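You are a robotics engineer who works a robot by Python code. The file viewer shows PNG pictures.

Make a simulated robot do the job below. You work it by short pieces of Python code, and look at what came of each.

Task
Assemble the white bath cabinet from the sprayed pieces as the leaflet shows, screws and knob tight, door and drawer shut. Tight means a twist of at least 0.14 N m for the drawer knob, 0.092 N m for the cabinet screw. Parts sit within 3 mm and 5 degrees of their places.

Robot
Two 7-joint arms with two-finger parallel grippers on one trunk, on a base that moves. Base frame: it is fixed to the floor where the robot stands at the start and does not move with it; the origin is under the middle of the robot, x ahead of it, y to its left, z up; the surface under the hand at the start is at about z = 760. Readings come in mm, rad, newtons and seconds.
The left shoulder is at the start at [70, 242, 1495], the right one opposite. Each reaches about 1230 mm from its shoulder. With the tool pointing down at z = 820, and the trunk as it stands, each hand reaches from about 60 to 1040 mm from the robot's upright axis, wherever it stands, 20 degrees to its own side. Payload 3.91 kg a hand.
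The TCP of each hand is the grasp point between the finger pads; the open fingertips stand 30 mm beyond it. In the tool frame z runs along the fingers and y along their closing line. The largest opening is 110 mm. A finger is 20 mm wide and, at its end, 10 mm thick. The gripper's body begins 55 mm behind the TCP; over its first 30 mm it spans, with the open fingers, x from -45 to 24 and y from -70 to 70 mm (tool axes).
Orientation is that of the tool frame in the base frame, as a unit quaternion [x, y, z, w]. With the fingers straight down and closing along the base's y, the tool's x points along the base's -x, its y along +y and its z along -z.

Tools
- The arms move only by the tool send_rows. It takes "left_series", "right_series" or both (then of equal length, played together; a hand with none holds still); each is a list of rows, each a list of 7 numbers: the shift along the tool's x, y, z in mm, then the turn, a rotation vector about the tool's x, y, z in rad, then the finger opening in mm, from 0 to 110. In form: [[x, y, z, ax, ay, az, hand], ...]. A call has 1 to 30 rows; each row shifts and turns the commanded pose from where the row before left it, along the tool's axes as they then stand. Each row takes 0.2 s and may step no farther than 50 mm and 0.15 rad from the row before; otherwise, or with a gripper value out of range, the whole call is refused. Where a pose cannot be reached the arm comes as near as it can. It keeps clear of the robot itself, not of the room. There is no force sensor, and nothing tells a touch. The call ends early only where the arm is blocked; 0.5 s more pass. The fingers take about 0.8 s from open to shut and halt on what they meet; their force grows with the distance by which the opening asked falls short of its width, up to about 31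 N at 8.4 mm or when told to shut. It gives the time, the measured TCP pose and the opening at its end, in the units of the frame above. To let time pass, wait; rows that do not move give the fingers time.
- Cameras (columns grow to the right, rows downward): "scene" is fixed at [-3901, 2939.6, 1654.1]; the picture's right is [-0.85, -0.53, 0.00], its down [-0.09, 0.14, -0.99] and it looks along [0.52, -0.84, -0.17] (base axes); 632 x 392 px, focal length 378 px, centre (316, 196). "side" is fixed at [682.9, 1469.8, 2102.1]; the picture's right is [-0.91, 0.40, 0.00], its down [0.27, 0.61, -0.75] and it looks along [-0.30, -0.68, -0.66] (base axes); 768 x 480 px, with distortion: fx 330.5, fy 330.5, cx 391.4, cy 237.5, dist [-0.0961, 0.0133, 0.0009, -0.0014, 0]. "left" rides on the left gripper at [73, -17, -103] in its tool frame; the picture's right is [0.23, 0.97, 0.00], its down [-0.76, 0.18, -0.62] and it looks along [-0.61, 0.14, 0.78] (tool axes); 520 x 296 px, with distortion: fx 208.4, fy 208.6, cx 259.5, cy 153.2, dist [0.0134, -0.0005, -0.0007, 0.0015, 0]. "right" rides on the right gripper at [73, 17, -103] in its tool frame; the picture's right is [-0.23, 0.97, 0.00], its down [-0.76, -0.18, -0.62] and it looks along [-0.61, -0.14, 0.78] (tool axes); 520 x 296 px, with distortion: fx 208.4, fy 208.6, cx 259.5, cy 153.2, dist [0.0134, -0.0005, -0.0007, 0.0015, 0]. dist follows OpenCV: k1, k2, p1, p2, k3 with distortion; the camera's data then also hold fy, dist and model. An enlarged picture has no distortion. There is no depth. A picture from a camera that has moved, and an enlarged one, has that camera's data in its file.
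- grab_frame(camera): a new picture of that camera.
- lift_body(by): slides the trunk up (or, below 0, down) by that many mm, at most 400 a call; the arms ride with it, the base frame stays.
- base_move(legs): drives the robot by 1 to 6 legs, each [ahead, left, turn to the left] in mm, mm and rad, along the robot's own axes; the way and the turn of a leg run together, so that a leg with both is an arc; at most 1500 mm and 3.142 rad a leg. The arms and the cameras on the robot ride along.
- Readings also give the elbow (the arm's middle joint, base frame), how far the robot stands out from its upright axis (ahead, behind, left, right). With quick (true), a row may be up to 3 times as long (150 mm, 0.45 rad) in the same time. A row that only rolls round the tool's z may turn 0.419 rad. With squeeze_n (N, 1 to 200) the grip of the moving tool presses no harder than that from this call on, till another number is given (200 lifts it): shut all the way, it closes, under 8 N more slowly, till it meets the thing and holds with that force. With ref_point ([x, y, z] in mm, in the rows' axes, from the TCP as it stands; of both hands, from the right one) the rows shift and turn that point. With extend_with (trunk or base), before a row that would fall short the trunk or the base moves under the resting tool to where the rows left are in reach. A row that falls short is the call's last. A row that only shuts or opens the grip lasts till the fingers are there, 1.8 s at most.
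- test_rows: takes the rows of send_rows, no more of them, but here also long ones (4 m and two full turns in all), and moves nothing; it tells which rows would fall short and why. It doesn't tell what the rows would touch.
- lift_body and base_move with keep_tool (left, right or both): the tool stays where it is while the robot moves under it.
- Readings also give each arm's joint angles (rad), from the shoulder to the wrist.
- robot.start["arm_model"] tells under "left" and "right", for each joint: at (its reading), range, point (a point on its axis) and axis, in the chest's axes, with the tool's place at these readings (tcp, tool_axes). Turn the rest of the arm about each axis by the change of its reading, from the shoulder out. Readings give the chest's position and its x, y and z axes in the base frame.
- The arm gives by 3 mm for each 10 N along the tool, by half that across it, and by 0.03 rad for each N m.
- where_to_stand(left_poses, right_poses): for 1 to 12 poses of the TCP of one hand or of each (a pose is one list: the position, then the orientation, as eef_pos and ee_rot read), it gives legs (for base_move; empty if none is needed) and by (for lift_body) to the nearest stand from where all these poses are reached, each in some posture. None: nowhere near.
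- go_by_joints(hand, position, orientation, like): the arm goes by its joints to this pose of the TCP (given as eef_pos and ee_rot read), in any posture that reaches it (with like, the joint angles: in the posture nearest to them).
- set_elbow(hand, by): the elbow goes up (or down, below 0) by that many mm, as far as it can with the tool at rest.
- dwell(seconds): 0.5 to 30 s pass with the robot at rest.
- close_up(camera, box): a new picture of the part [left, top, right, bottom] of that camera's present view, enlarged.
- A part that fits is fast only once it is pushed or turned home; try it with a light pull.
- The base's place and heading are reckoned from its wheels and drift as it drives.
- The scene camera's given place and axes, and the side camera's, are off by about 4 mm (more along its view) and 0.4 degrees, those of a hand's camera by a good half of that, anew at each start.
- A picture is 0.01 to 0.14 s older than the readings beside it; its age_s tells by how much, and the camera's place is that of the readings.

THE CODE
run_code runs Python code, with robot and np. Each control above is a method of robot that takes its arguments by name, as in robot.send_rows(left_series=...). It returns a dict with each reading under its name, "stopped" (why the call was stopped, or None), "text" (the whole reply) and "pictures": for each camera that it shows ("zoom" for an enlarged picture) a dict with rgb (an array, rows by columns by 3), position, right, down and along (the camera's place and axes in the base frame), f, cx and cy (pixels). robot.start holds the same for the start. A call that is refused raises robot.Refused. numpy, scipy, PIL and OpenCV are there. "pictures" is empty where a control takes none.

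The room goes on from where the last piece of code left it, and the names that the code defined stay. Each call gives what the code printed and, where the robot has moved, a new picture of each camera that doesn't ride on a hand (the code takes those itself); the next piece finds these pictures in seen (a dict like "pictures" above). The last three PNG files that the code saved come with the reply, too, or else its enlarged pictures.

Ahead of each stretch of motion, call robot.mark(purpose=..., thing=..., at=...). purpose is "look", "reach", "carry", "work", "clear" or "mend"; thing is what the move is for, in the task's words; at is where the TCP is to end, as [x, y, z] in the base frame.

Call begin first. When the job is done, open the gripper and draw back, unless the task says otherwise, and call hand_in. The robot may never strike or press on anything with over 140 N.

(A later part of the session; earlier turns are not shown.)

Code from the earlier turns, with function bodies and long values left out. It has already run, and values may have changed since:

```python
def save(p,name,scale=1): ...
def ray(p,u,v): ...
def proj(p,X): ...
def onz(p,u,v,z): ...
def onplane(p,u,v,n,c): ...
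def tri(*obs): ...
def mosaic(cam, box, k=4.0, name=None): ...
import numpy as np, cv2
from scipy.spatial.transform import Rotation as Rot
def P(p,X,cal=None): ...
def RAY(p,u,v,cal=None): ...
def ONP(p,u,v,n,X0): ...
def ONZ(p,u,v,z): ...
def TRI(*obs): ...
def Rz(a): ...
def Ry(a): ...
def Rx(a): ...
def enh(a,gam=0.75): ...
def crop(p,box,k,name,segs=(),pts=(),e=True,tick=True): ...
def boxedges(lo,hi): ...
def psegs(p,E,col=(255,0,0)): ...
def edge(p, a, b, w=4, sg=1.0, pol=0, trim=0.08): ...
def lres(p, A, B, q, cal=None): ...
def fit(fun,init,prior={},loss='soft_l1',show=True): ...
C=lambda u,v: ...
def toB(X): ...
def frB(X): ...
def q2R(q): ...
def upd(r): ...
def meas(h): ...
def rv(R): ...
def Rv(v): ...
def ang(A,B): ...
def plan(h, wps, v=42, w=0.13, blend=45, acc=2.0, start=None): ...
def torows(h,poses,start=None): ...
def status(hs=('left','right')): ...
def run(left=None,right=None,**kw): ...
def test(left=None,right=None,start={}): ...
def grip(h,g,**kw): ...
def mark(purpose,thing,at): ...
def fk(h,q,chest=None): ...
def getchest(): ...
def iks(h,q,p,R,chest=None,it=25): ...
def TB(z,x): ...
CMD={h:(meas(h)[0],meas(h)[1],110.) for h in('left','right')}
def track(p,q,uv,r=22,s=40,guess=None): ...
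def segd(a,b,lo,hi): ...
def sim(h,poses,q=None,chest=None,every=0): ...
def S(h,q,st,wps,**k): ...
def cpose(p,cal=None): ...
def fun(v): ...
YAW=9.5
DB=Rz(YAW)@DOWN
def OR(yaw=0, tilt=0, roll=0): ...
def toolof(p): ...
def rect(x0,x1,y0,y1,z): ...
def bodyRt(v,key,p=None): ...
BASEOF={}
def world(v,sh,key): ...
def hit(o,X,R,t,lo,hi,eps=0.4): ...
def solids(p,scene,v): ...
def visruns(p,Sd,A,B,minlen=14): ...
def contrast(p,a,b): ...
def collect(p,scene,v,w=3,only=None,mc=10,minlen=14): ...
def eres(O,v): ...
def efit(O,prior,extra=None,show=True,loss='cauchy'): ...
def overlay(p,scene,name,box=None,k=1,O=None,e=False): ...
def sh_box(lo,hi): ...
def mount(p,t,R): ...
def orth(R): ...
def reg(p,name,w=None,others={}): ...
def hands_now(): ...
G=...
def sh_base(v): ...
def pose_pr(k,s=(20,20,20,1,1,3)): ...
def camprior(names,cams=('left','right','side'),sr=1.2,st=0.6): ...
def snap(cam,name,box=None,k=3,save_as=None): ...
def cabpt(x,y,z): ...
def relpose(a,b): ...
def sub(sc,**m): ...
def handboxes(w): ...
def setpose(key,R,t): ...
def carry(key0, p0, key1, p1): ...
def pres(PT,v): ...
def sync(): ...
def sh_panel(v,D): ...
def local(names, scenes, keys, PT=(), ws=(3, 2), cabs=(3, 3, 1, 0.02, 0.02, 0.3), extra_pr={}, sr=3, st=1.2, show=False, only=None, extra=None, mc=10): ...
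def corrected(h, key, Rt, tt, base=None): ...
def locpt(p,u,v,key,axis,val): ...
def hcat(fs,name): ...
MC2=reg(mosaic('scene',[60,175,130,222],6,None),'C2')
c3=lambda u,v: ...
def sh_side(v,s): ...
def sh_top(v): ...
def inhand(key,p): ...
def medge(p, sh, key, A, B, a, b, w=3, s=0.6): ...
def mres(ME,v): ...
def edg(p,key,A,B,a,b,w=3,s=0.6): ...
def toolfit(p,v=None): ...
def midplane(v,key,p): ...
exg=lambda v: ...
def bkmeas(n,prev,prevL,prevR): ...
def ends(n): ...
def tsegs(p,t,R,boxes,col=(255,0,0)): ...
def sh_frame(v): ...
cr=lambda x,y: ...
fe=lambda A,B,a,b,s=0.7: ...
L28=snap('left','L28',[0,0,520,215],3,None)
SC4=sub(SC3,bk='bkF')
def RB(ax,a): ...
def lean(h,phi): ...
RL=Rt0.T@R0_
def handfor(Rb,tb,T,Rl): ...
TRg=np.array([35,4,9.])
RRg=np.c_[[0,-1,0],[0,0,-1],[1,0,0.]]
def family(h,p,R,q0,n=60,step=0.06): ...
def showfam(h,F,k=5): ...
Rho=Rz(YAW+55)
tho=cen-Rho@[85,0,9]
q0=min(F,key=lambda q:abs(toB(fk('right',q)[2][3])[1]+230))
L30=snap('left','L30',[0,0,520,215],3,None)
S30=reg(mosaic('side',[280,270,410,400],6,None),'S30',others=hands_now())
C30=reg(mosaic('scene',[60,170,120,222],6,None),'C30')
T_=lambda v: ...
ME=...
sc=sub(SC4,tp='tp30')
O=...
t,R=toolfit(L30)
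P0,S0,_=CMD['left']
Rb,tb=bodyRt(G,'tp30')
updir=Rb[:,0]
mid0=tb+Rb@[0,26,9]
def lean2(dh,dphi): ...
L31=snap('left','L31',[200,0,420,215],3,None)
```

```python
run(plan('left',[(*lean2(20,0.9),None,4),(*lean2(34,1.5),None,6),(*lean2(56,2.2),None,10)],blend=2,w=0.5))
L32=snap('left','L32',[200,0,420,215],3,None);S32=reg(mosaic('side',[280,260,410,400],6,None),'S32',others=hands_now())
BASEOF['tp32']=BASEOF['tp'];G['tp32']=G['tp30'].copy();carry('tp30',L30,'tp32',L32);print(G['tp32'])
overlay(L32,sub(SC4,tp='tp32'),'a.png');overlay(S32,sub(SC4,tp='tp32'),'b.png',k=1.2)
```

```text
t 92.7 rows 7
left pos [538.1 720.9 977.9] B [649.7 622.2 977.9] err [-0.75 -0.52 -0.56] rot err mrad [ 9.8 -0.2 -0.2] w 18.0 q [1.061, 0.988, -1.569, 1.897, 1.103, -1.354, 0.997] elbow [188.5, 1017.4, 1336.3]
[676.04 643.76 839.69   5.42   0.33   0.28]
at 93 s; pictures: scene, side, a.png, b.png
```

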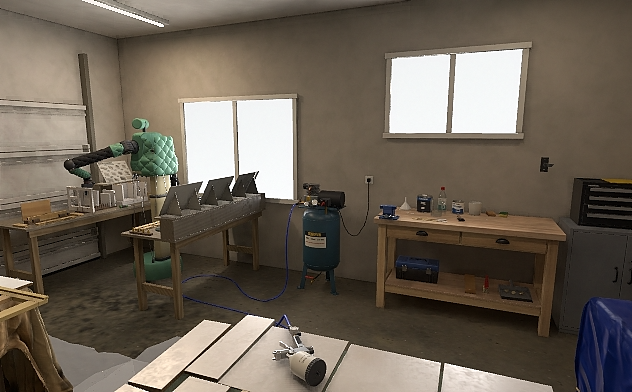

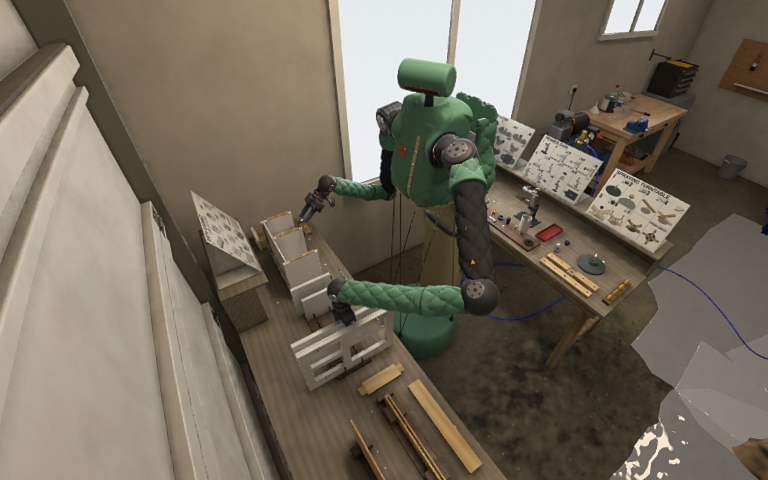

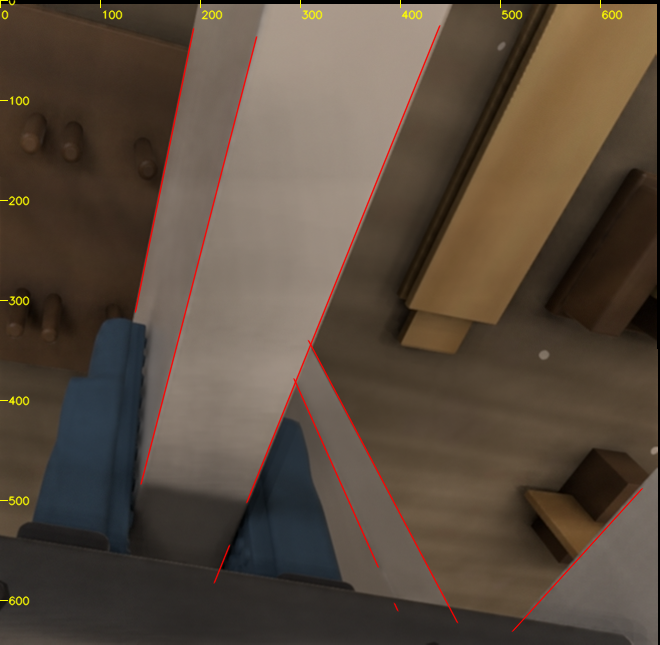

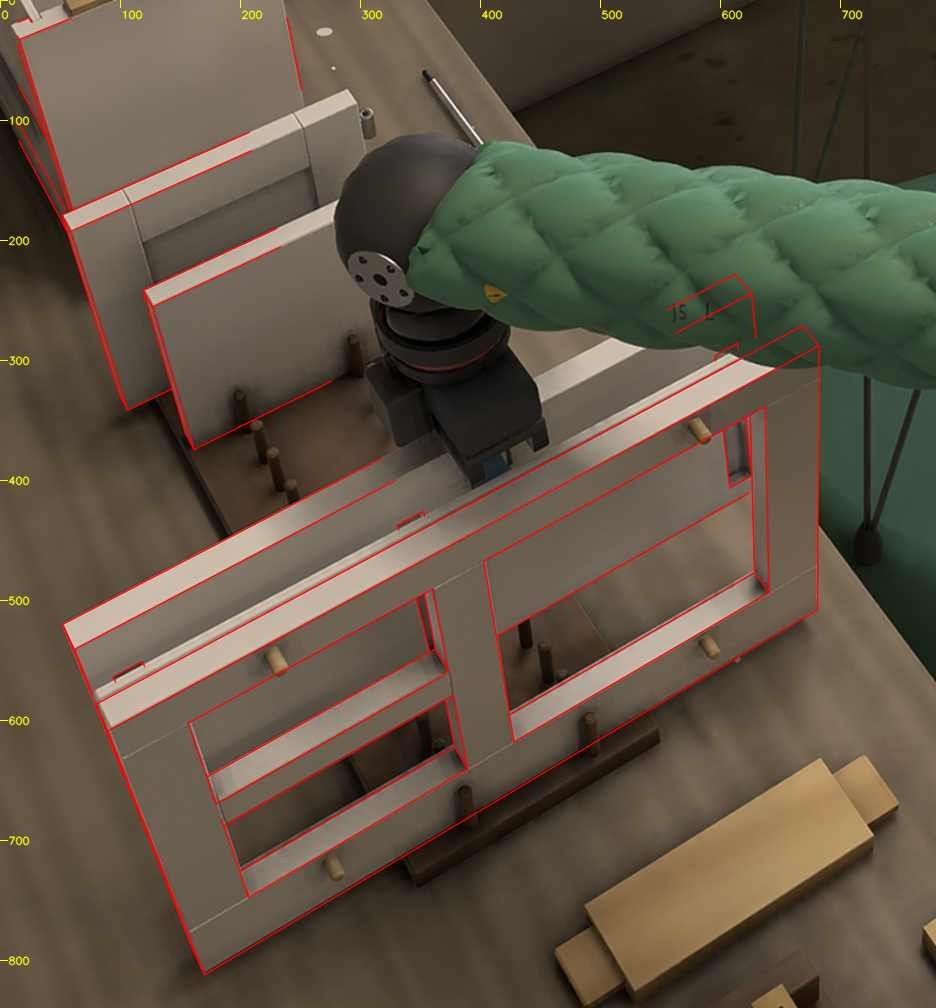

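```python
t,R=toolfit(L30);Rb,tb=bodyRt(G,'tp30');TL=Rb.T@(t-tb);RL=Rb.T@R
ph,Sh=handfor(Rho,tho,TL,RL)
pl=plan('left',[(frB([648,592,1125]),RB('x',-3)@CMD['left'][1],None,36),(ph,Sh,None)],v=40,w=0.12,blend=[70,0])
for p,R,g in pl:
    Rb=R@RL.T;tb=p-Rb@TL;print(toB(p).round(1),toB(tb+Rb@[0,200,9]).round(),toB(tb+Rb@[0,-200,9]).round())
sim('left',pl)
mark('carry','top panel',ph)
run(pl)
S33=reg(mosaic('side',[240,170,400,330],6,None),'S33',others=hands_now())
t,R=meas('left');G['tp33']=np.zeros(6);Rb=R@RL.T;setpose('tp33',Rb,t-Rb@TL);print(G['tp33'])
sc=sub(SC4,tp='tp33');overlay(S33,sc,'a.png',k=1.2)
```

```text
[650.4 620.7 987.5] [476. 632. 849.] [876. 633. 847.]
[ 649.9  615.1 1014.4] [476. 625. 876.] [876. 626. 874.]
[ 649.3  608.  1048.3] [475. 616. 910.] [875. 618. 907.]
[ 648.3  599.2 1082. ] [473. 604. 944.] [873. 604. 940.]
[ 645.3  583.3 1111.6] [467. 581. 977.] [867. 571. 965.]
[ 641.7  567.4 1125.9] [459. 557. 998.] [858. 533. 974.]
[ 638.1  552.6 1132.2] [ 451.  535. 1012.] [848. 496. 979.]
[ 634.5  538.1 1135.1] [ 443.  514. 1023.] [837. 459. 982.]
[ 630.9  523.7 1137.9] [ 435.  495. 1035.] [826. 422. 988.]
[ 627.3  509.3 1140.6] [ 427.  476. 1047.] [814. 386. 996.]
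[ 623.6  494.9 1143.3] [ 420.  459. 1060.] [ 801.  351. 1007.]
[ 620.   480.5 1146. ] [ 412.  443. 1074.] [ 788.  317. 1020.]
[ 616.4  466.  1148.7] [ 405.  428. 1087.] [ 775.  285. 1036.]
[ 612.8  451.6 1151.4] [ 399.  414. 1101.] [ 762.  254. 1054.]
[ 609.2  437.2 1154.1] [ 393.  402. 1115.] [ 749.  226. 1073.]
[ 605.6  422.8 1156.9] [ 387.  391. 1128.] [ 736.  199. 1095.]
[ 601.9  408.4 1159.6] [ 381.  381. 1141.] [ 723.  175. 1117.]
[ 598.4  394.1 1162.3] [ 377.  373. 1154.] [ 711.  154. 1141.]
[ 595.8  384.1 1164.1] [ 374.  367. 1162.] [ 703.  141. 1158.]
[ 594.9  380.2 1164.9] [ 372.  365. 1165.] [ 700.  136. 1165.]
left end q [ 0.76  0.78 -1.11  1.77  2.59 -1.32 -0.04] elbowB [ 360.  896. 1205.] worst 0.0 margin {} near {'frame': 74}
t 97.1 rows 20
left pos [ 524.6  471.  1160.7] B [ 595.14  377.96 1160.7 ] err [ 0.63 -2.18 -4.17] rot err mrad [15.8  0.6 -1.3] w 18.0 q [0.752, 0.773, -1.105, 1.78, 2.559, -1.304, -0.03] elbow [205.1, 944.9, 1206.9]
[ 536.37  248.35 1149.67    0.42   -0.8    54.92]
at 97 s; pictures: scene, side, a.png
```

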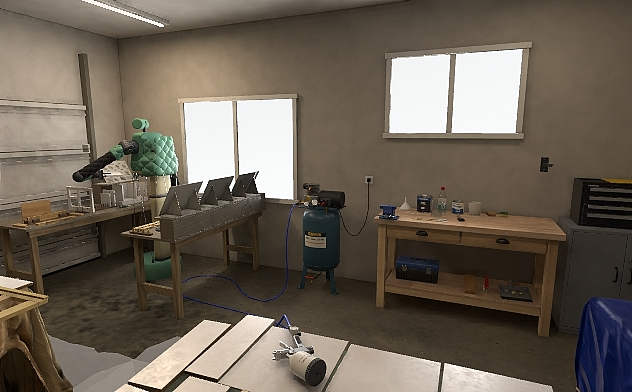

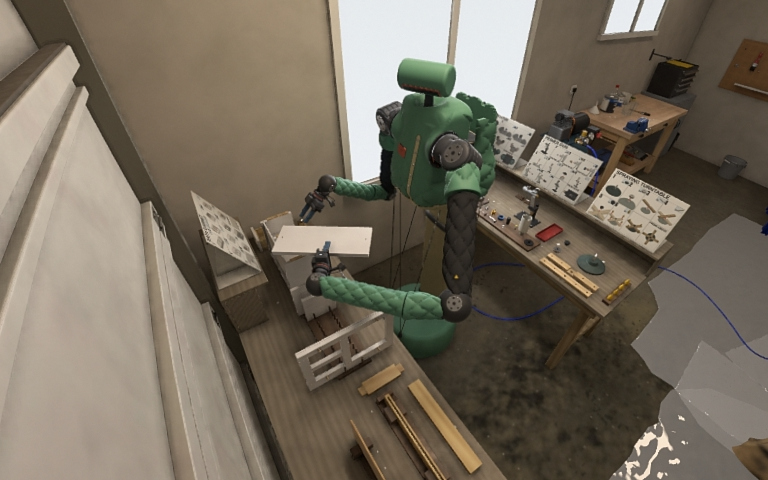

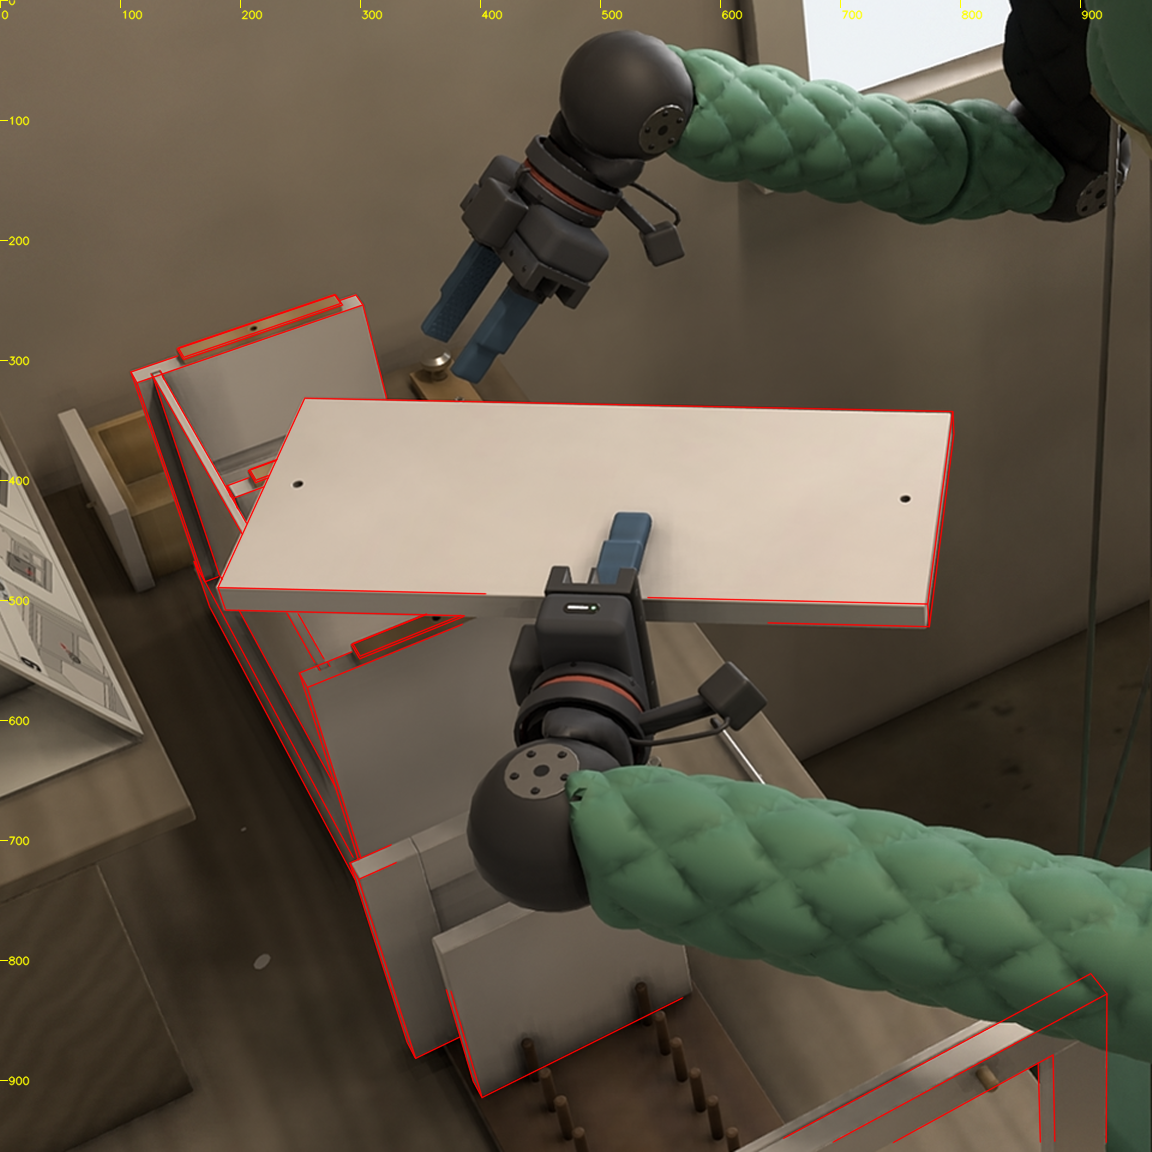

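```python
Rb,tb=bodyRt(G,'tp33');pr_,Sr=handfor(Rb,tb,TRg-[105,0,0],RRg)
F=family('right',pr_,Sr,q0);q0=min(F,key=lambda q:abs(toB(fk('right',q)[2][3])[1]+225));print('like',q0)
mark('reach','top panel',handfor(Rb,tb,TRg,RRg)[0])
r=robot.go_by_joints(hand='right',position=pr_.tolist(),orientation=Rot.from_matrix(Sr).as_quat().tolist(),like=q0.tolist());upd(r);print(r['stopped'],r['t'])
CMD['right']=(pr_,Sr,44.);status()
R34=snap('right','R34',[0,0,520,215],3,None);S34=reg(mosaic('side',[240,170,400,330],6,None),'S34',others=hands_now())
overlay(R34,sc,'a.png');overlay(S34,sc,'b.png',box=[100,100,900,650],k=1.2)
```

```text
like [-0.26  0.56 -0.27  2.37  1.35 -0.47 -2.39]
stopped (right hand): the arm was blocked; the commanded pose is now the measured one 100.5
left pos [ 524.5  468.7 1161.1] B [ 594.66  375.7  1161.1 ] err [ 0.53 -4.48 -3.77] rot err mrad [14.1 -0.5  0.4] w 18.0 q [0.752, 0.773, -1.105, 1.782, 2.557, -1.302, -0.028] elbow [205.1, 944.9, 1206.9]
right pos [ 440.3  330.1 1189.6] B [ 488.74  252.9  1189.6 ] err [-13.9   58.18  31.88] rot err mrad [ 85.2 454.3 205.7] w 43.9 q [0.016, 0.754, -0.569, 2.391, 1.292, -0.426, -1.717] elbow [148.8, -278.0, 1084.7]
at 100 s; pictures: scene, side, a.png, b.png
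```

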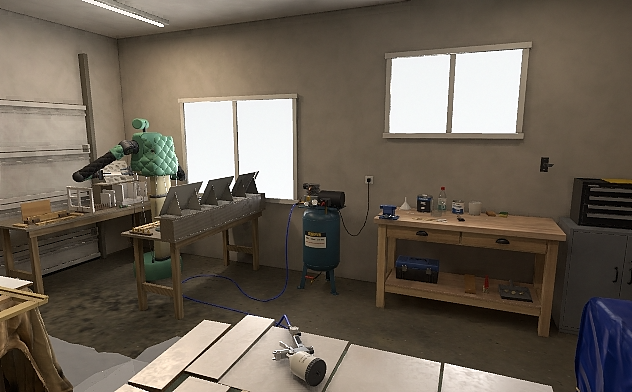

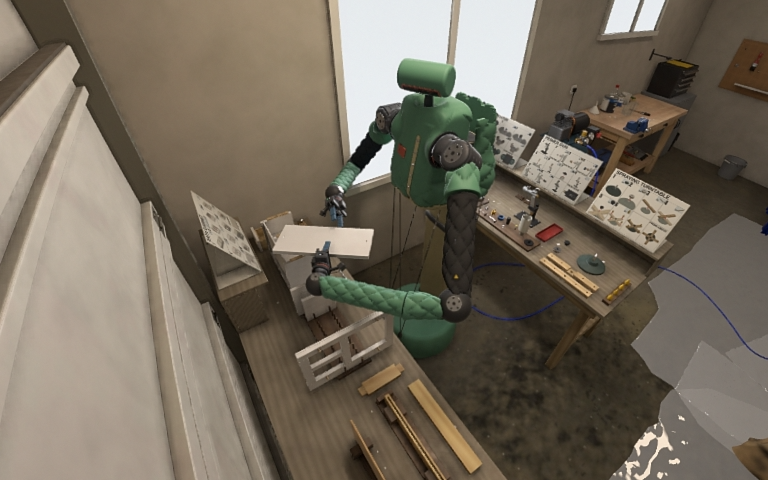

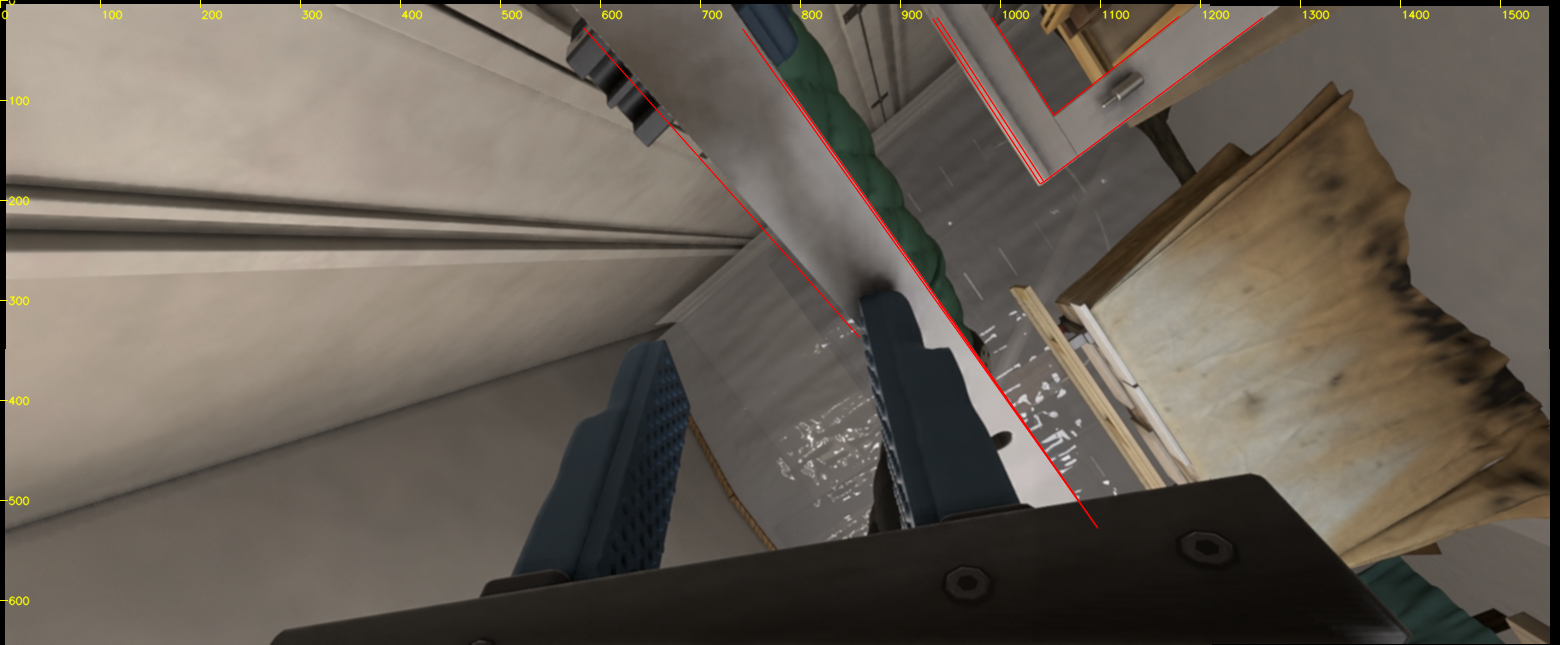

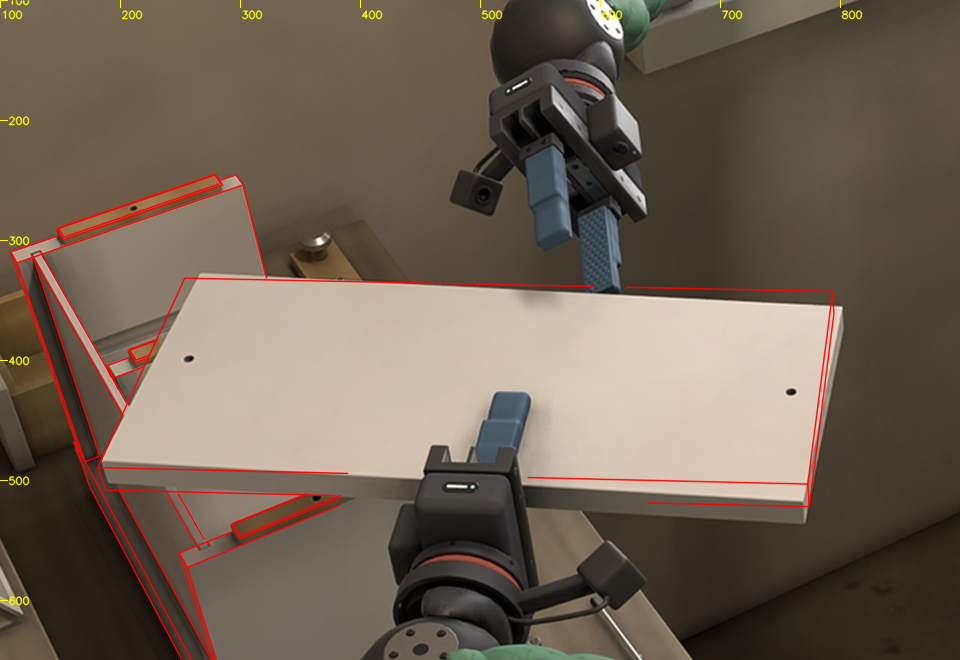

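```python
CMD['right']=(*meas('right'),44.)
G['tp34']=G['tp33'].copy()
sp=lambda x,y:(100+x/1.2,100+y/1.2)
PT=[(S34,'tp34',[0,-200,18],sp(200,274),1),(S34,'tp34',[0,200,18],sp(843,307),1),(S34,'tp34',[170,-200,18],sp(102,461),1),(S34,'tp34',[170,200,18],sp(807,500),1)]
efit([],{'tp34':(G['tp33'].copy(),[8,8,1.5,.5,.5,5])},lambda v:pres(PT,v))
sc=sub(SC4,tp='tp34')
O=local(['S34','R34'],[sc]*2,{'tp34':[2,2,2,.5,.5,.5]},ws=(5,3,2),show=True)
Rb,tb=bodyRt(G,'tp34');t,R=meas('left');print('left in board',Rb.T@(t-tb));t,R=meas('right');print('right in board',Rb.T@(t-tb),np.degrees(rv(RRg.T@Rb.T@R)))
print('holes',locpt(S34,*sp(189,358),'tp34',2,18),locpt(S34,*sp(791,392),'tp34',2,18),'dowel hole',locpt(R34,1001,440,'tp34',0,0))
overlay(R34,sc,'a.png',O=O)
pa,Sr=handfor(Rb,tb,TRg-[88,0,0],RRg);pg,_=handfor(Rb,tb,TRg,RRg)
pr=plan('right',[(t-Rb@[22,0,0],None,None,15),(pa,Sr,46,22),(pg-Rb@[45,0,0],Sr,46,20)],v=30,w=0.13,blend=[10,12,0])
q=sim('right',pr,every=1)
for p,R,g in pr: print([(Rb.T@(p+R@[x,y,30]-tb)).round().tolist() for x in(-10,10) for y in(22,32,-22)])
```

```text
tp34 [532.16, 256.52, 1148.55, 0.26, -1.09, 52.52] +- [0.58, 1.67, 1.37, 0.21, 0.29, 0.2]
rms 0.51 max 1.02
tp34 [532.52, 255.48, 1148.84, 0.49, -0.75, 52.1] +- [0.3, 0.43, 0.49, 0.08, 0.1, 0.1]
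dp_S34 [0.13, 0.13, 0.02, 0.27, -0.09, -0.13] +- [0.34, 0.4, 0.31, 0.59, 0.43, 0.64]
dp_R34 [-1.39, -1.59, -0.67, 0.36, 0.34, -0.25] +- [1.27, 1.73, 1.78, 0.99, 0.79, 0.62]
rms 1.12 max 4.0
left in board [133.19  24.9   10.32]
right in board [-28.39  33.31  40.85] [ -7.52 -14.15  25.56]
holes [  79.93 -179.27   18.  ] [ 80.83 180.48  18.  ] dowel hole [ -0.   117.26   8.14]
   0 [ 0.02  0.76 -0.56  2.39  1.29 -0.44 -1.7 ] elbowB [ 102. -302. 1080.] 0.0
   1 [-0.01  0.79 -0.55  2.41  1.31 -0.4  -1.74] elbowB [  90. -316. 1091.] 0.0
   2 [-0.03  0.78 -0.54  2.41  1.22 -0.38 -1.76] elbowB [  80. -313. 1087.] 0.0
   3 [-0.06  0.77 -0.52  2.4   1.14 -0.36 -1.79] elbowB [  69. -307. 1081.] 0.0
   4 [-0.09  0.75 -0.51  2.4   1.06 -0.33 -1.82] elbowB [  57. -299. 1075.] 0.0
   5 [-0.12  0.73 -0.5   2.39  0.99 -0.3  -1.86] elbowB [  46. -291. 1068.] 0.0
   6 [-0.14  0.7  -0.49  2.38  0.93 -0.27 -1.9 ] elbowB [  35. -282. 1062.] 0.0
   7 [-0.12  0.65 -0.49  2.36  0.88 -0.29 -1.92] elbowB [  39. -259. 1044.] 0.0
   8 [-0.1   0.61 -0.5   2.34  0.86 -0.33 -1.91] elbowB [  50. -238. 1030.] 0.0
   9 [-0.09  0.59 -0.51  2.33  0.85 -0.34 -1.91] elbowB [  54. -231. 1025.] 0.1
right end q [-0.09  0.59 -0.51  2.33  0.85 -0.34 -1.91] elbowB [  54. -231. 1025.] worst 0.1 margin {4: 0.11} near {'wall': 18}
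[[-13.0, 59.0, 23.0], [-14.0, 63.0, 15.0], [-5.0, 41.0, 63.0], [-8.0, 42.0, 15.0], [-10.0, 46.0, 6.0], [-1.0, 23.0, 54.0]]
[[-27.0, 57.0, 21.0], [-28.0, 61.0, 12.0], [-19.0, 40.0, 61.0], [-23.0, 39.0, 13.0], [-24.0, 43.0, 4.0], [-15.0, 22.0, 53.0]]
[[-26.0, 49.0, 15.0], [-28.0, 52.0, 5.0], [-20.0, 35.0, 56.0], [-23.0, 31.0, 8.0], [-24.0, 34.0, -2.0], [-17.0, 16.0, 49.0]]
[[-25.0, 41.0, 8.0], [-26.0, 44.0, -2.0], [-21.0, 30.0, 50.0], [-23.0, 22.0, 3.0], [-24.0, 25.0, -7.0], [-18.0, 11.0, 45.0]]
[[-25.0, 33.0, 1.0], [-25.0, 35.0, -8.0], [-22.0, 25.0, 45.0], [-23.0, 14.0, -2.0], [-23.0, 16.0, -12.0], [-20.0, 6.0, 41.0]]
[[-24.0, 25.0, -5.0], [-24.0, 27.0, -15.0], [-22.0, 21.0, 39.0], [-23.0, 6.0, -7.0], [-23.0, 7.0, -17.0], [-21.0, 1.0, 37.0]]
[[-23.0, 17.0, -11.0], [-23.0, 18.0, -21.0], [-22.0, 16.0, 33.0], [-22.0, -3.0, -11.0], [-22.0, -2.0, -21.0], [-22.0, -4.0, 33.0]]
[[-5.0, 14.0, -13.0], [-5.0, 14.0, -23.0], [-5.0, 14.0, 31.0], [-5.0, -6.0, -13.0], [-5.0, -6.0, -23.0], [-5.0, -6.0, 31.0]]
[[13.0, 14.0, -13.0], [13.0, 14.0, -23.0], [13.0, 14.0, 31.0], [13.0, -6.0, -13.0], [13.0, -6.0, -23.0], [13.0, -6.0, 31.0]]
[[20.0, 14.0, -13.0], [20.0, 14.0, -23.0], [20.0, 14.0, 31.0], [20.0, -6.0, -13.0], [20.0, -6.0, -23.0], [20.0, -6.0, 31.0]]
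at 100 s; pictures: a.png
```

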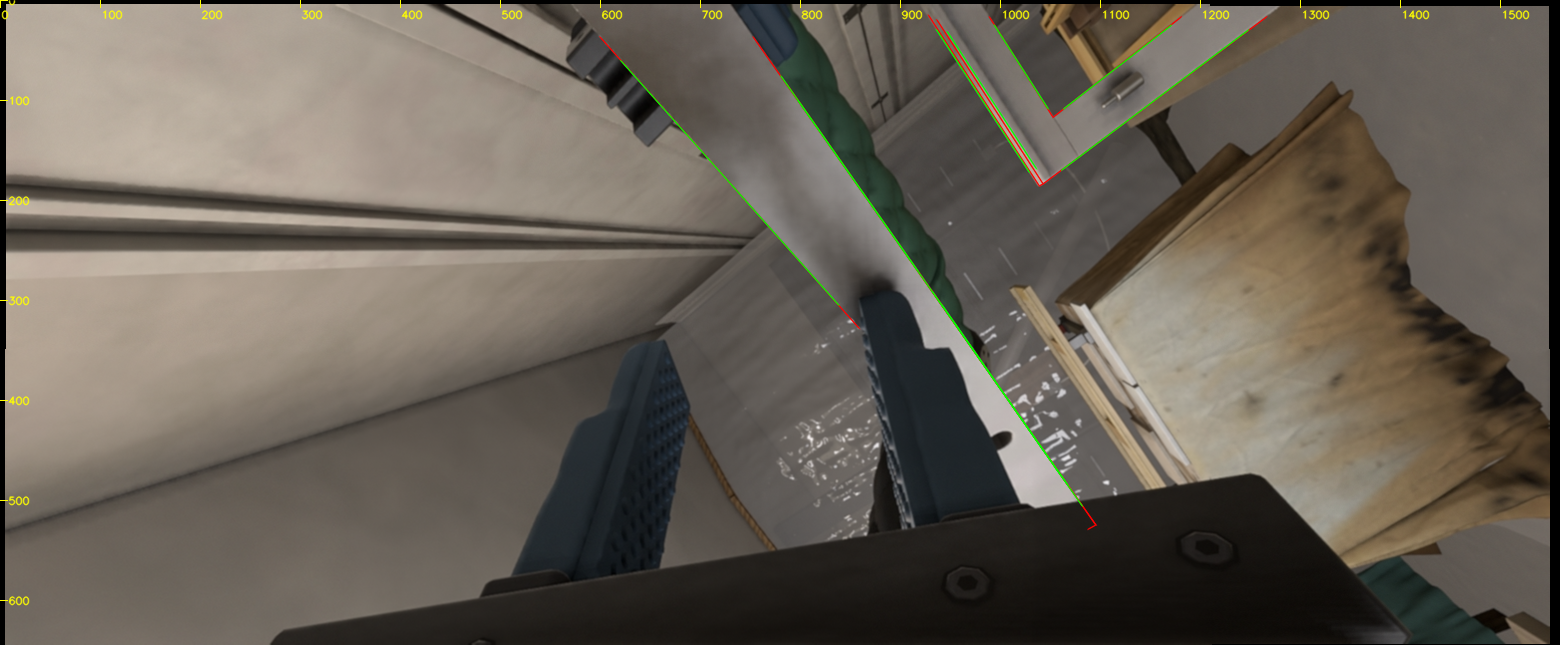

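```python
mark('mend','top panel',pg)
r=robot.set_elbow(hand='right',by=-55);upd(r);print(r['stopped']);status(['right'])
CMD['right']=(*meas('right'),44.);t,R=meas('right')
pr=plan('right',[(t-Rb@[14,0,0],None,None,15),(pa+Rb@[6,0,0],Sr,46,22),(pg-Rb@[45,0,0],Sr,46,20)],v=30,w=0.13,blend=[6,10,0])
q=sim('right',pr)
mark('reach','top panel',pg)
run(right=pr)
R35=snap('right','R35',[0,0,520,215],3,None);S35=reg(mosaic('side',[240,170,400,330],6,None),'S35',others=hands_now())
O=local(['S35','R35'],[sc]*2,{'tp34':[2,2,2,.5,.5,.5]},ws=(8,4,2),show=True)
Rb,tb=bodyRt(G,'tp34');t,R=toolfit(R35);print('right in board',Rb.T@(t-tb),np.degrees(rv(RRg.T@Rb.T@R)))
overlay(R35,sc,'a.png',O=O)
```

```text
None
right pos [ 440.7  330.2 1189.5] B [ 489.15  252.94 1189.5 ] err [ 0.4  0.1 -0.1] rot err mrad [-2.9  1.7 -0.7] w 43.9 q [-0.099, 0.579, -0.4, 2.389, 1.323, -0.63, -1.824] elbow [84.6, -213.1, 1035.3]
right end q [-0.15  0.48 -0.41  2.33  1.   -0.44 -2.12] elbowB [  23. -181.  999.] worst 0.1 margin {4: 0.11} near {}
t 105.0 rows 10
right pos [ 473.3  331.6 1157.2] B [ 521.54  248.94 1157.2 ] err [-1.49 -1.23 -0.54] rot err mrad [ 4.7 -2.1  2.9] w 45.1 q [-0.173, 0.497, -0.405, 2.335, 1.054, -0.415, -2.175] elbow [44.0, -184.7, 1014.1]
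tp34 [532.72, 255.15, 1147.45, 0.7, -1.06, 52.0] +- [0.25, 0.4, 0.42, 0.08, 0.07, 0.1]
dp_S35 [0.16, 0.18, 0.07, 0.27, -0.47, -0.5] +- [0.35, 0.41, 0.31, 0.59, 0.44, 0.65]
dp_R35 [2.67, 2.46, -3.81, -0.16, -0.43, -2.88] +- [0.74, 1.04, 0.53, 0.27, 0.31, 0.42]
rms 1.31 max 4.0
right in board [-11.72   3.64   7.15] [-0.05 -0.07 -0.09]
at 105 s; pictures: scene, side, a.png
```

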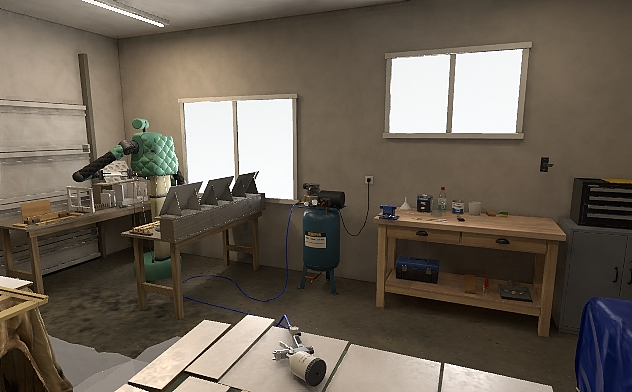

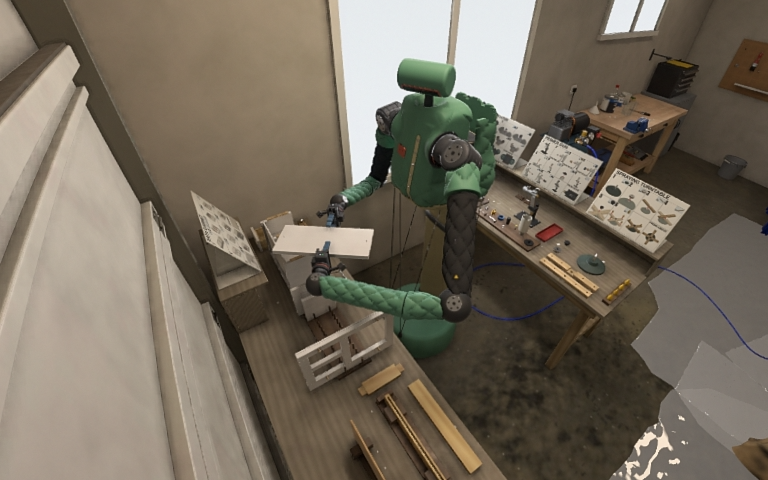

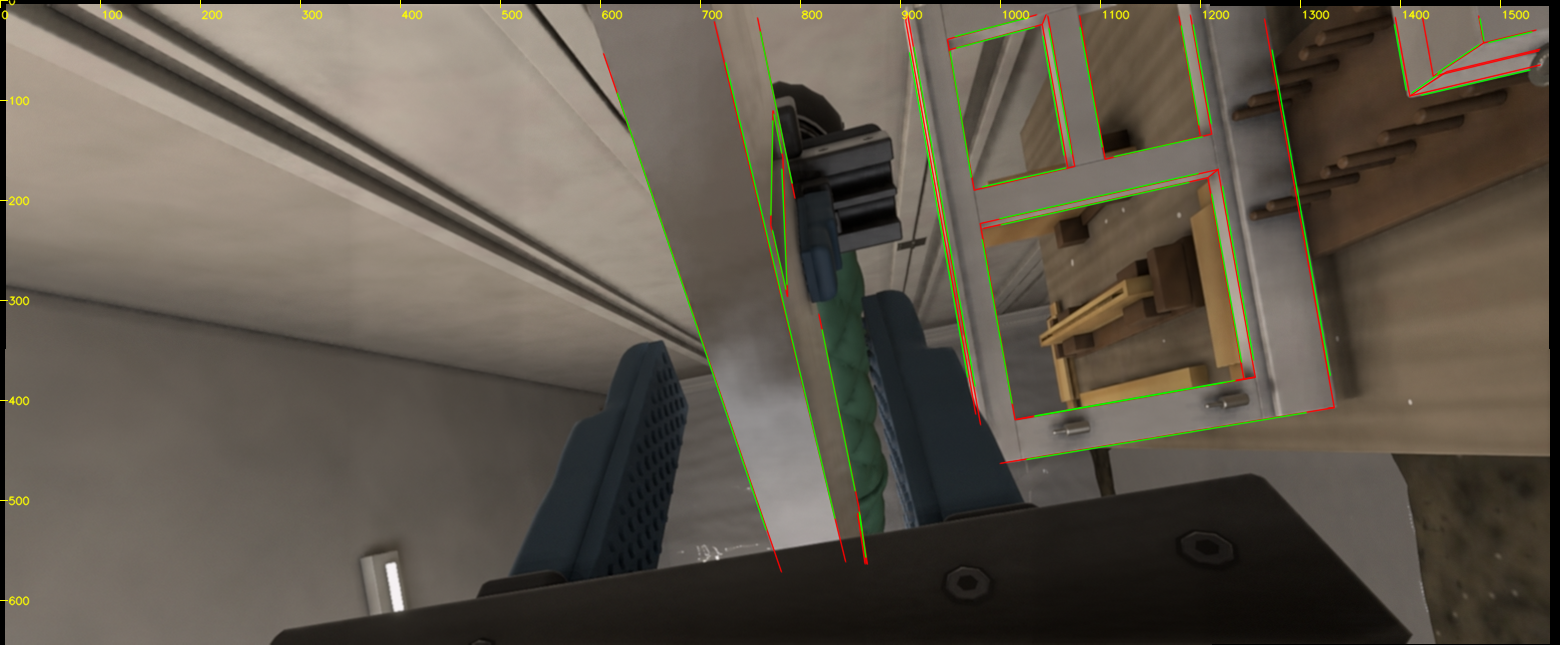

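```python
R35z=mosaic('right',[335,105,450,165],6,'a.png');R35z['dp']=R35['dp'];R35z['id']='R35'
p,S_,g=CMD['right']
run(right=plan('right',[(p+Rb@[46.5,0.5,0.5],None,30,20)]))
grip('right',0)
R36=snap('right','R36',[160,0,360,215],4,'b.png')
```

```text
t 106.7 rows 4
right pos [ 495.5  373.1 1159.9] B [ 550.28  286.2  1159.9 ] err [-1.04 -0.81  0.79] rot err mrad [2.7 1.4 2.9] w 30.1 q [-0.108, 0.391, -0.431, 2.288, 0.965, -0.487, -2.135] elbow [61.3, -125.9, 985.2]
t 107.2 rows 1
right pos [ 495.2  372.8 1159.4] B [ 549.94  285.96 1159.4 ] err [-1.34 -1.11  0.29] rot err mrad [-0.1  2.   5.6] w 17.8 q [-0.108, 0.393, -0.433, 2.288, 0.967, -0.485, -2.135] elbow [62.4, -127.0, 991.3]
at 107 s; pictures: scene, side, a.png, b.png
```

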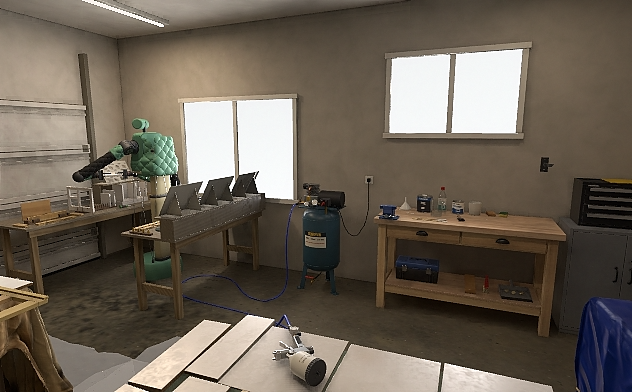

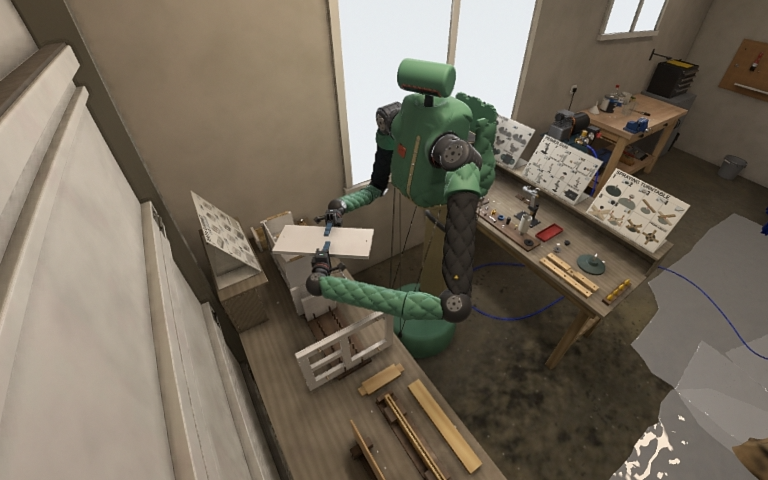

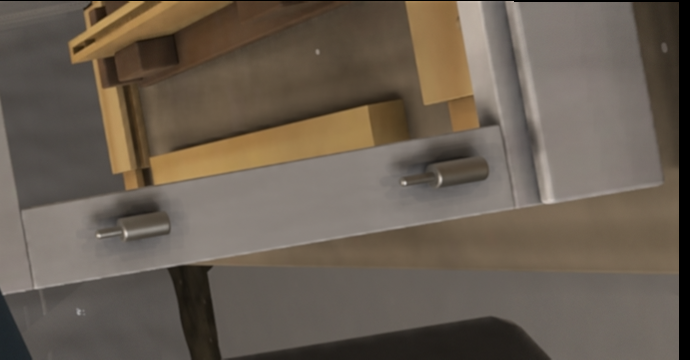

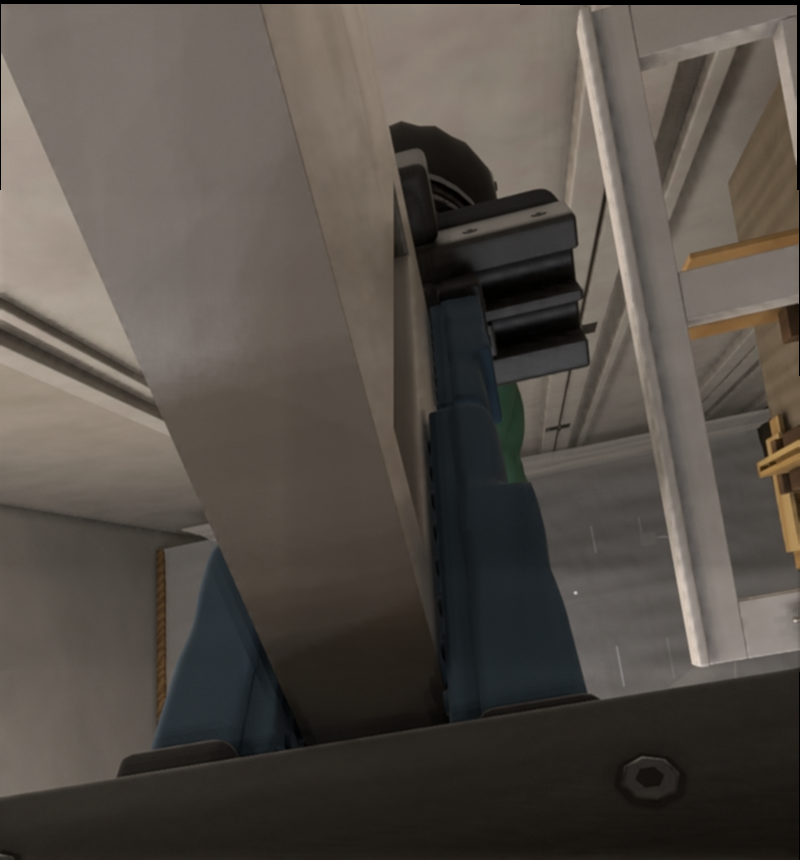

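```python
Rb,tb=bodyRt(G,'tp34');t,R=meas('right');TRh=Rb.T@(t-tb);RRh=RRg.copy();TRh[2]=9;print(TRh)
Rc,tc=bodyRt(G,'cab')
pf,Sf=handfor(Rc,cabpt(0,0,222),TRh,RRh)
pl0,Sl0,_=CMD['left'];u=Rb[:,0]
pr=plan('right',[(frB([600,130,1140]),RB('z',18)@Sf,None),(pf+[0,0,45],Sf,None),(pf,Sf,None,18)],v=32,w=0.085,blend=[70,30,0])
pl=plan('left',[(pl0+u*95,None,50,28),(frB([625,470,1150]),OR(-100,70,60),80),(frB([545,325,1078]),OR(-70,42),110)],v=32,w=0.13,blend=[30,50,0])
pr=[CMD['right']]*3+pr;print(len(pl),len(pr))
sim('left',pl,every=4);sim('right',pr,every=4)
HP=np.array([[x,y,z] for x in(-45,24) for y in(-70,70) for z in(-100,-55)]+[[0,y,30] for y in(-60,0,60)]+[[90,-17,-110],[0,0,-190]])
N=max(len(pl),len(pr))
for i in range(N):
    a=pl[min(i,len(pl)-1)];b=pr[min(i,len(pr)-1)];Rk=b[1]@RRh.T;tk=b[0]-Rk@TRh
    Q=(a[0]+HP@a[1].T-tk)@Rk;d=np.linalg.norm(np.maximum(np.maximum(np.array([0,-200,0])-Q,Q-[170,200,18]),0),axis=1).min()
    print(i,round(d),toB(a[0]).round(),toB(tk+Rk@[170,-200,0]).round(),toB(tk+Rk@[170,200,0]).round())
test(pl,pr)
```

```text
[35.09  5.54  9.  ]
35 18
   0 [ 0.76  0.78 -1.09  1.76  2.59 -1.34 -0.04] elbowB [ 358.  895. 1203.] 0.0
   4 [ 0.79  0.8  -1.04  1.62  2.58 -1.5  -0.2 ] elbowB [ 361.  904. 1218.] 0.0
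   8 [ 0.75  0.8  -0.96  1.67  2.42 -1.51 -0.61] elbowB [ 352.  905. 1210.] 0.0
   12 [ 0.69  0.81 -0.87  1.74  2.26 -1.47 -1.03] elbowB [ 334.  911. 1201.] 0.0
   16 [ 0.61  0.83 -0.77  1.81  2.14 -1.38 -1.46] elbowB [ 307.  920. 1187.] 0.0
   20 [ 0.5   0.83 -0.66  1.88  2.05 -1.27 -1.91] elbowB [ 272.  925. 1168.] 0.0
   24 [ 0.39  0.86 -0.64  2.02  1.86 -0.99 -1.87] elbowB [ 232.  934. 1155.] 0.0
   28 [ 0.42  0.86 -0.79  2.15  1.4  -0.83 -1.05] elbowB [ 239.  933. 1159.] 0.1
   32 [ 0.4   0.73 -0.84  2.23  0.96 -1.06 -0.28] elbowB [ 252.  881. 1111.] 0.0
left end q [ 0.4   0.69 -0.84  2.24  0.89 -1.14 -0.13] elbowB [ 255.  863. 1097.] worst 0.1 margin {} near {'frame': 73}
   0 [-0.09  0.37 -0.43  2.28  0.94 -0.51 -2.12] elbowB [  48. -124.  974.] 0.0
   4 [-0.13  0.34 -0.38  2.29  0.88 -0.51 -2.09] elbowB [  29. -110.  970.] 0.0
   8 [-0.24  0.17 -0.17  2.3   0.65 -0.51 -2.02] elbowB [-31. -29. 958.] 0.0
   12 [-0.27 -0.01  0.01  2.25  0.47 -0.45 -2.01] elbowB [-49.  61. 955.] 0.0
   16 [-0.28 -0.07  0.1   2.12  0.42 -0.29 -2.02] elbowB [-52.  89. 957.] 0.0
right end q [-0.28 -0.06  0.09  2.1   0.43 -0.27 -2.02] elbowB [-54.  85. 957.] worst 0.1 margin {} near {}
0 0 [ 600.  386. 1165.] [ 797.  267. 1150.] [ 481.  513. 1154.]
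1 0 [ 614.  404. 1165.] [ 797.  267. 1150.] [ 481.  513. 1154.]
2 0 [ 630.  426. 1166.] [ 797.  267. 1150.] [ 481.  513. 1154.]
3 24 [ 647.  448. 1166.] [ 798.  257. 1149.] [ 487.  509. 1153.]
4 39 [ 652.  456. 1166.] [ 801.  228. 1147.] [ 505.  497. 1151.]
5 43 [ 650.  457. 1165.] [ 803.  187. 1145.] [ 530.  479. 1148.]
6 43 [ 649.  457. 1164.] [ 804.  146. 1142.] [ 556.  460. 1145.]
7 37 [ 647.  458. 1163.] [ 804.  106. 1139.] [ 582.  438. 1141.]
8 29 [ 646.  459. 1162.] [ 802.   66. 1137.] [ 608.  416. 1138.]
9 46 [ 645.  460. 1162.] [ 799.   27. 1132.] [ 634.  391. 1133.]
10 56 [ 643.  460. 1161.] [ 794.  -13. 1127.] [ 659.  364. 1127.]
11 83 [ 642.  461. 1160.] [ 788.  -52. 1119.] [ 684.  334. 1119.]
12 117 [ 640.  462. 1159.] [ 781.  -91. 1108.] [ 709.  302. 1108.]
13 152 [ 639.  463. 1158.] [ 773. -130. 1095.] [ 733.  268. 1095.]
14 183 [ 638.  463. 1157.] [ 766. -162. 1079.] [ 753.  237. 1079.]
15 200 [ 636.  464. 1157.] [ 762. -175. 1058.] [ 760.  225. 1059.]
16 209 [ 635.  465. 1156.] [ 762. -176. 1041.] [ 761.  224. 1041.]
17 216 [ 633.  466. 1155.] [ 762. -176. 1034.] [ 761.  224. 1034.]
18 219 [ 632.  466. 1154.] [ 762. -176. 1034.] [ 761.  224. 1034.]
19 223 [ 631.  467. 1153.] [ 762. -176. 1034.] [ 761.  224. 1034.]
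20 227 [ 629.  468. 1152.] [ 762. -176. 1034.] [ 761.  224. 1034.]
21 231 [ 628.  469. 1152.] [ 762. -176. 1034.] [ 761.  224. 1034.]
22 231 [ 624.  466. 1149.] [ 762. -176. 1034.] [ 761.  224. 1034.]
23 213 [ 614.  450. 1140.] [ 762. -176. 1034.] [ 761.  224. 1034.]
24 199 [ 607.  437. 1134.] [ 762. -176. 1034.] [ 761.  224. 1034.]
25 185 [ 600.  425. 1128.] [ 762. -176. 1034.] [ 761.  224. 1034.]
26 171 [ 593.  412. 1121.] [ 762. -176. 1034.] [ 761.  224. 1034.]
27 158 [ 586.  400. 1115.] [ 762. -176. 1034.] [ 761.  224. 1034.]
28 145 [ 579.  387. 1109.] [ 762. -176. 1034.] [ 761.  224. 1034.]
29 132 [ 572.  375. 1103.] [ 762. -176. 1034.] [ 761.  224. 1034.]
30 120 [ 566.  362. 1096.] [ 762. -176. 1034.] [ 761.  224. 1034.]
31 109 [ 559.  350. 1090.] [ 762. -176. 1034.] [ 761.  224. 1034.]
32 99 [ 552.  337. 1084.] [ 762. -176. 1034.] [ 761.  224. 1034.]
33 93 [ 547.  328. 1080.] [ 762. -176. 1034.] [ 761.  224. 1034.]
34 91 [ 545.  325. 1078.] [ 762. -176. 1034.] [ 761.  224. 1034.]
test 35 every row is in reach
at 107 s; pictures: scene, side
```

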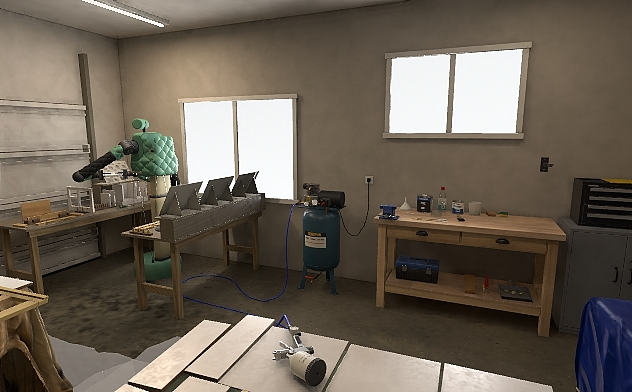

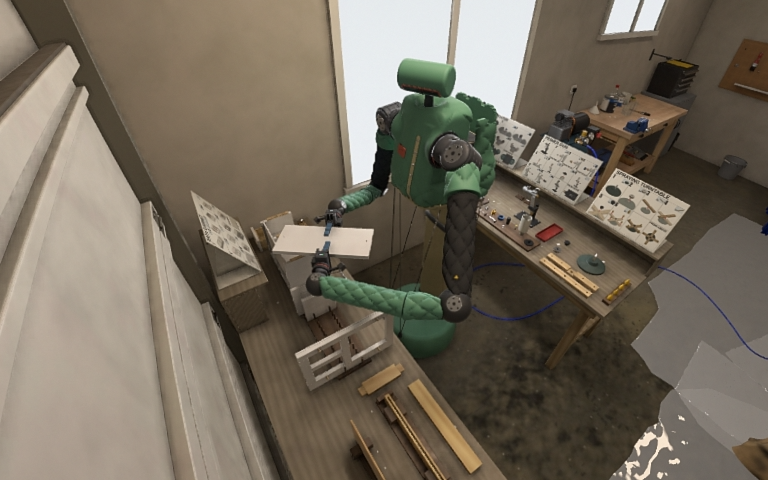

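```python
Sv=OR(-70,42);Sm=Sl0@Rv(rv(Sl0.T@Sv)*0.55)
pl=plan('left',[(pl0+u*92,None,50,28),(frB([625,465,1160]),Sm,85),(frB([545,325,1078]),Sv,110)],v=32,w=0.13,blend=[25,50,0])
sim('left',pl);N=max(len(pl),len(pr));ds=[]
for i in range(N):
    a=pl[min(i,len(pl)-1)];b=pr[min(i,len(pr)-1)];Rk=b[1]@RRh.T;tk=b[0]-Rk@TRh
    Q=(a[0]+HP@a[1].T-tk)@Rk;ds.append(round(np.linalg.norm(np.maximum(np.maximum(np.array([0,-200,0])-Q,Q-[170,200,18]),0),axis=1).min()))
print(N,ds)
assert min(ds[4:])>22
mark('clear','top panel',pl0+u*92)
grip('left',46)
pl=plan('left',[(pl0+u*92,None,50,28),(frB([625,465,1160]),Sm,85),(frB([545,325,1078]),Sv,110)],v=32,w=0.13,blend=[25,50,0])
mark('carry','top panel',pf)
run(pl,pr)
R37=snap('right','R37',[100,0,520,215],3.5,None);L37=snap('left','L37',[40,0,480,215],3.5,None);S37=reg(mosaic('side',[235,200,350,300],6,None),'S37',others=hands_now())
t,R=meas('right');Rk=R@RRh.T;BASEOF['tp37']='cab';setpose('tp37',Rk,t-Rk@TRh);print(G['tp37'])
sc=sub(SC4,tp='tp37');overlay(R37,sc,'a.png');overlay(L37,sc,'b.png');overlay(S37,sc,'c.png',k=1.5)
```

```text
left end q [ 0.75  0.84 -1.26  2.24  0.89 -0.9   0.1 ] elbowB [ 338.  918. 1213.] worst 0.0 margin {} near {'frame': 73}
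18 [0, 0, 0, 25, 35, 38, 37, 32, 25, 47, 73, 85, 88, 95, 100, 95, 91, 91]
t 108.4 rows 1
left pos [ 525.   469.8 1160.6] B [ 595.34  376.71 1160.6 ] err [ 1.03 -3.38 -4.27] rot err mrad [17.7 -4.2  2.9] w 45.9 q [0.752, 0.773, -1.103, 1.784, 2.553, -1.3, -0.03] elbow [205.4, 942.2, 1205.0]
t 113.2 rows 18
left pos [ 486.6  408.7 1073.1] B [ 547.38  322.78 1073.1 ] err [ 2.71 -1.79 -4.9 ] rot err mrad [15.2  0.9  4. ] w 109.1 q [0.733, 0.817, -1.264, 2.234, 0.848, -0.92, 0.11] elbow [184.5, 956.6, 1208.5]
right pos [ 612.   130.6 1040.9] B [ 625.16   27.8  1040.9 ] err [-1.1  -1.7  -1.74] rot err mrad [1.2 6.3 2.9] w 17.8 q [-0.3, -0.045, 0.094, 2.103, 0.454, -0.257, -2.021] elbow [-73.9, 66.5, 969.2]
[ -1.41  -1.57 220.46   0.13   0.34   0.17]
at 113 s; pictures: scene, side, a.png, b.png, c.png
```

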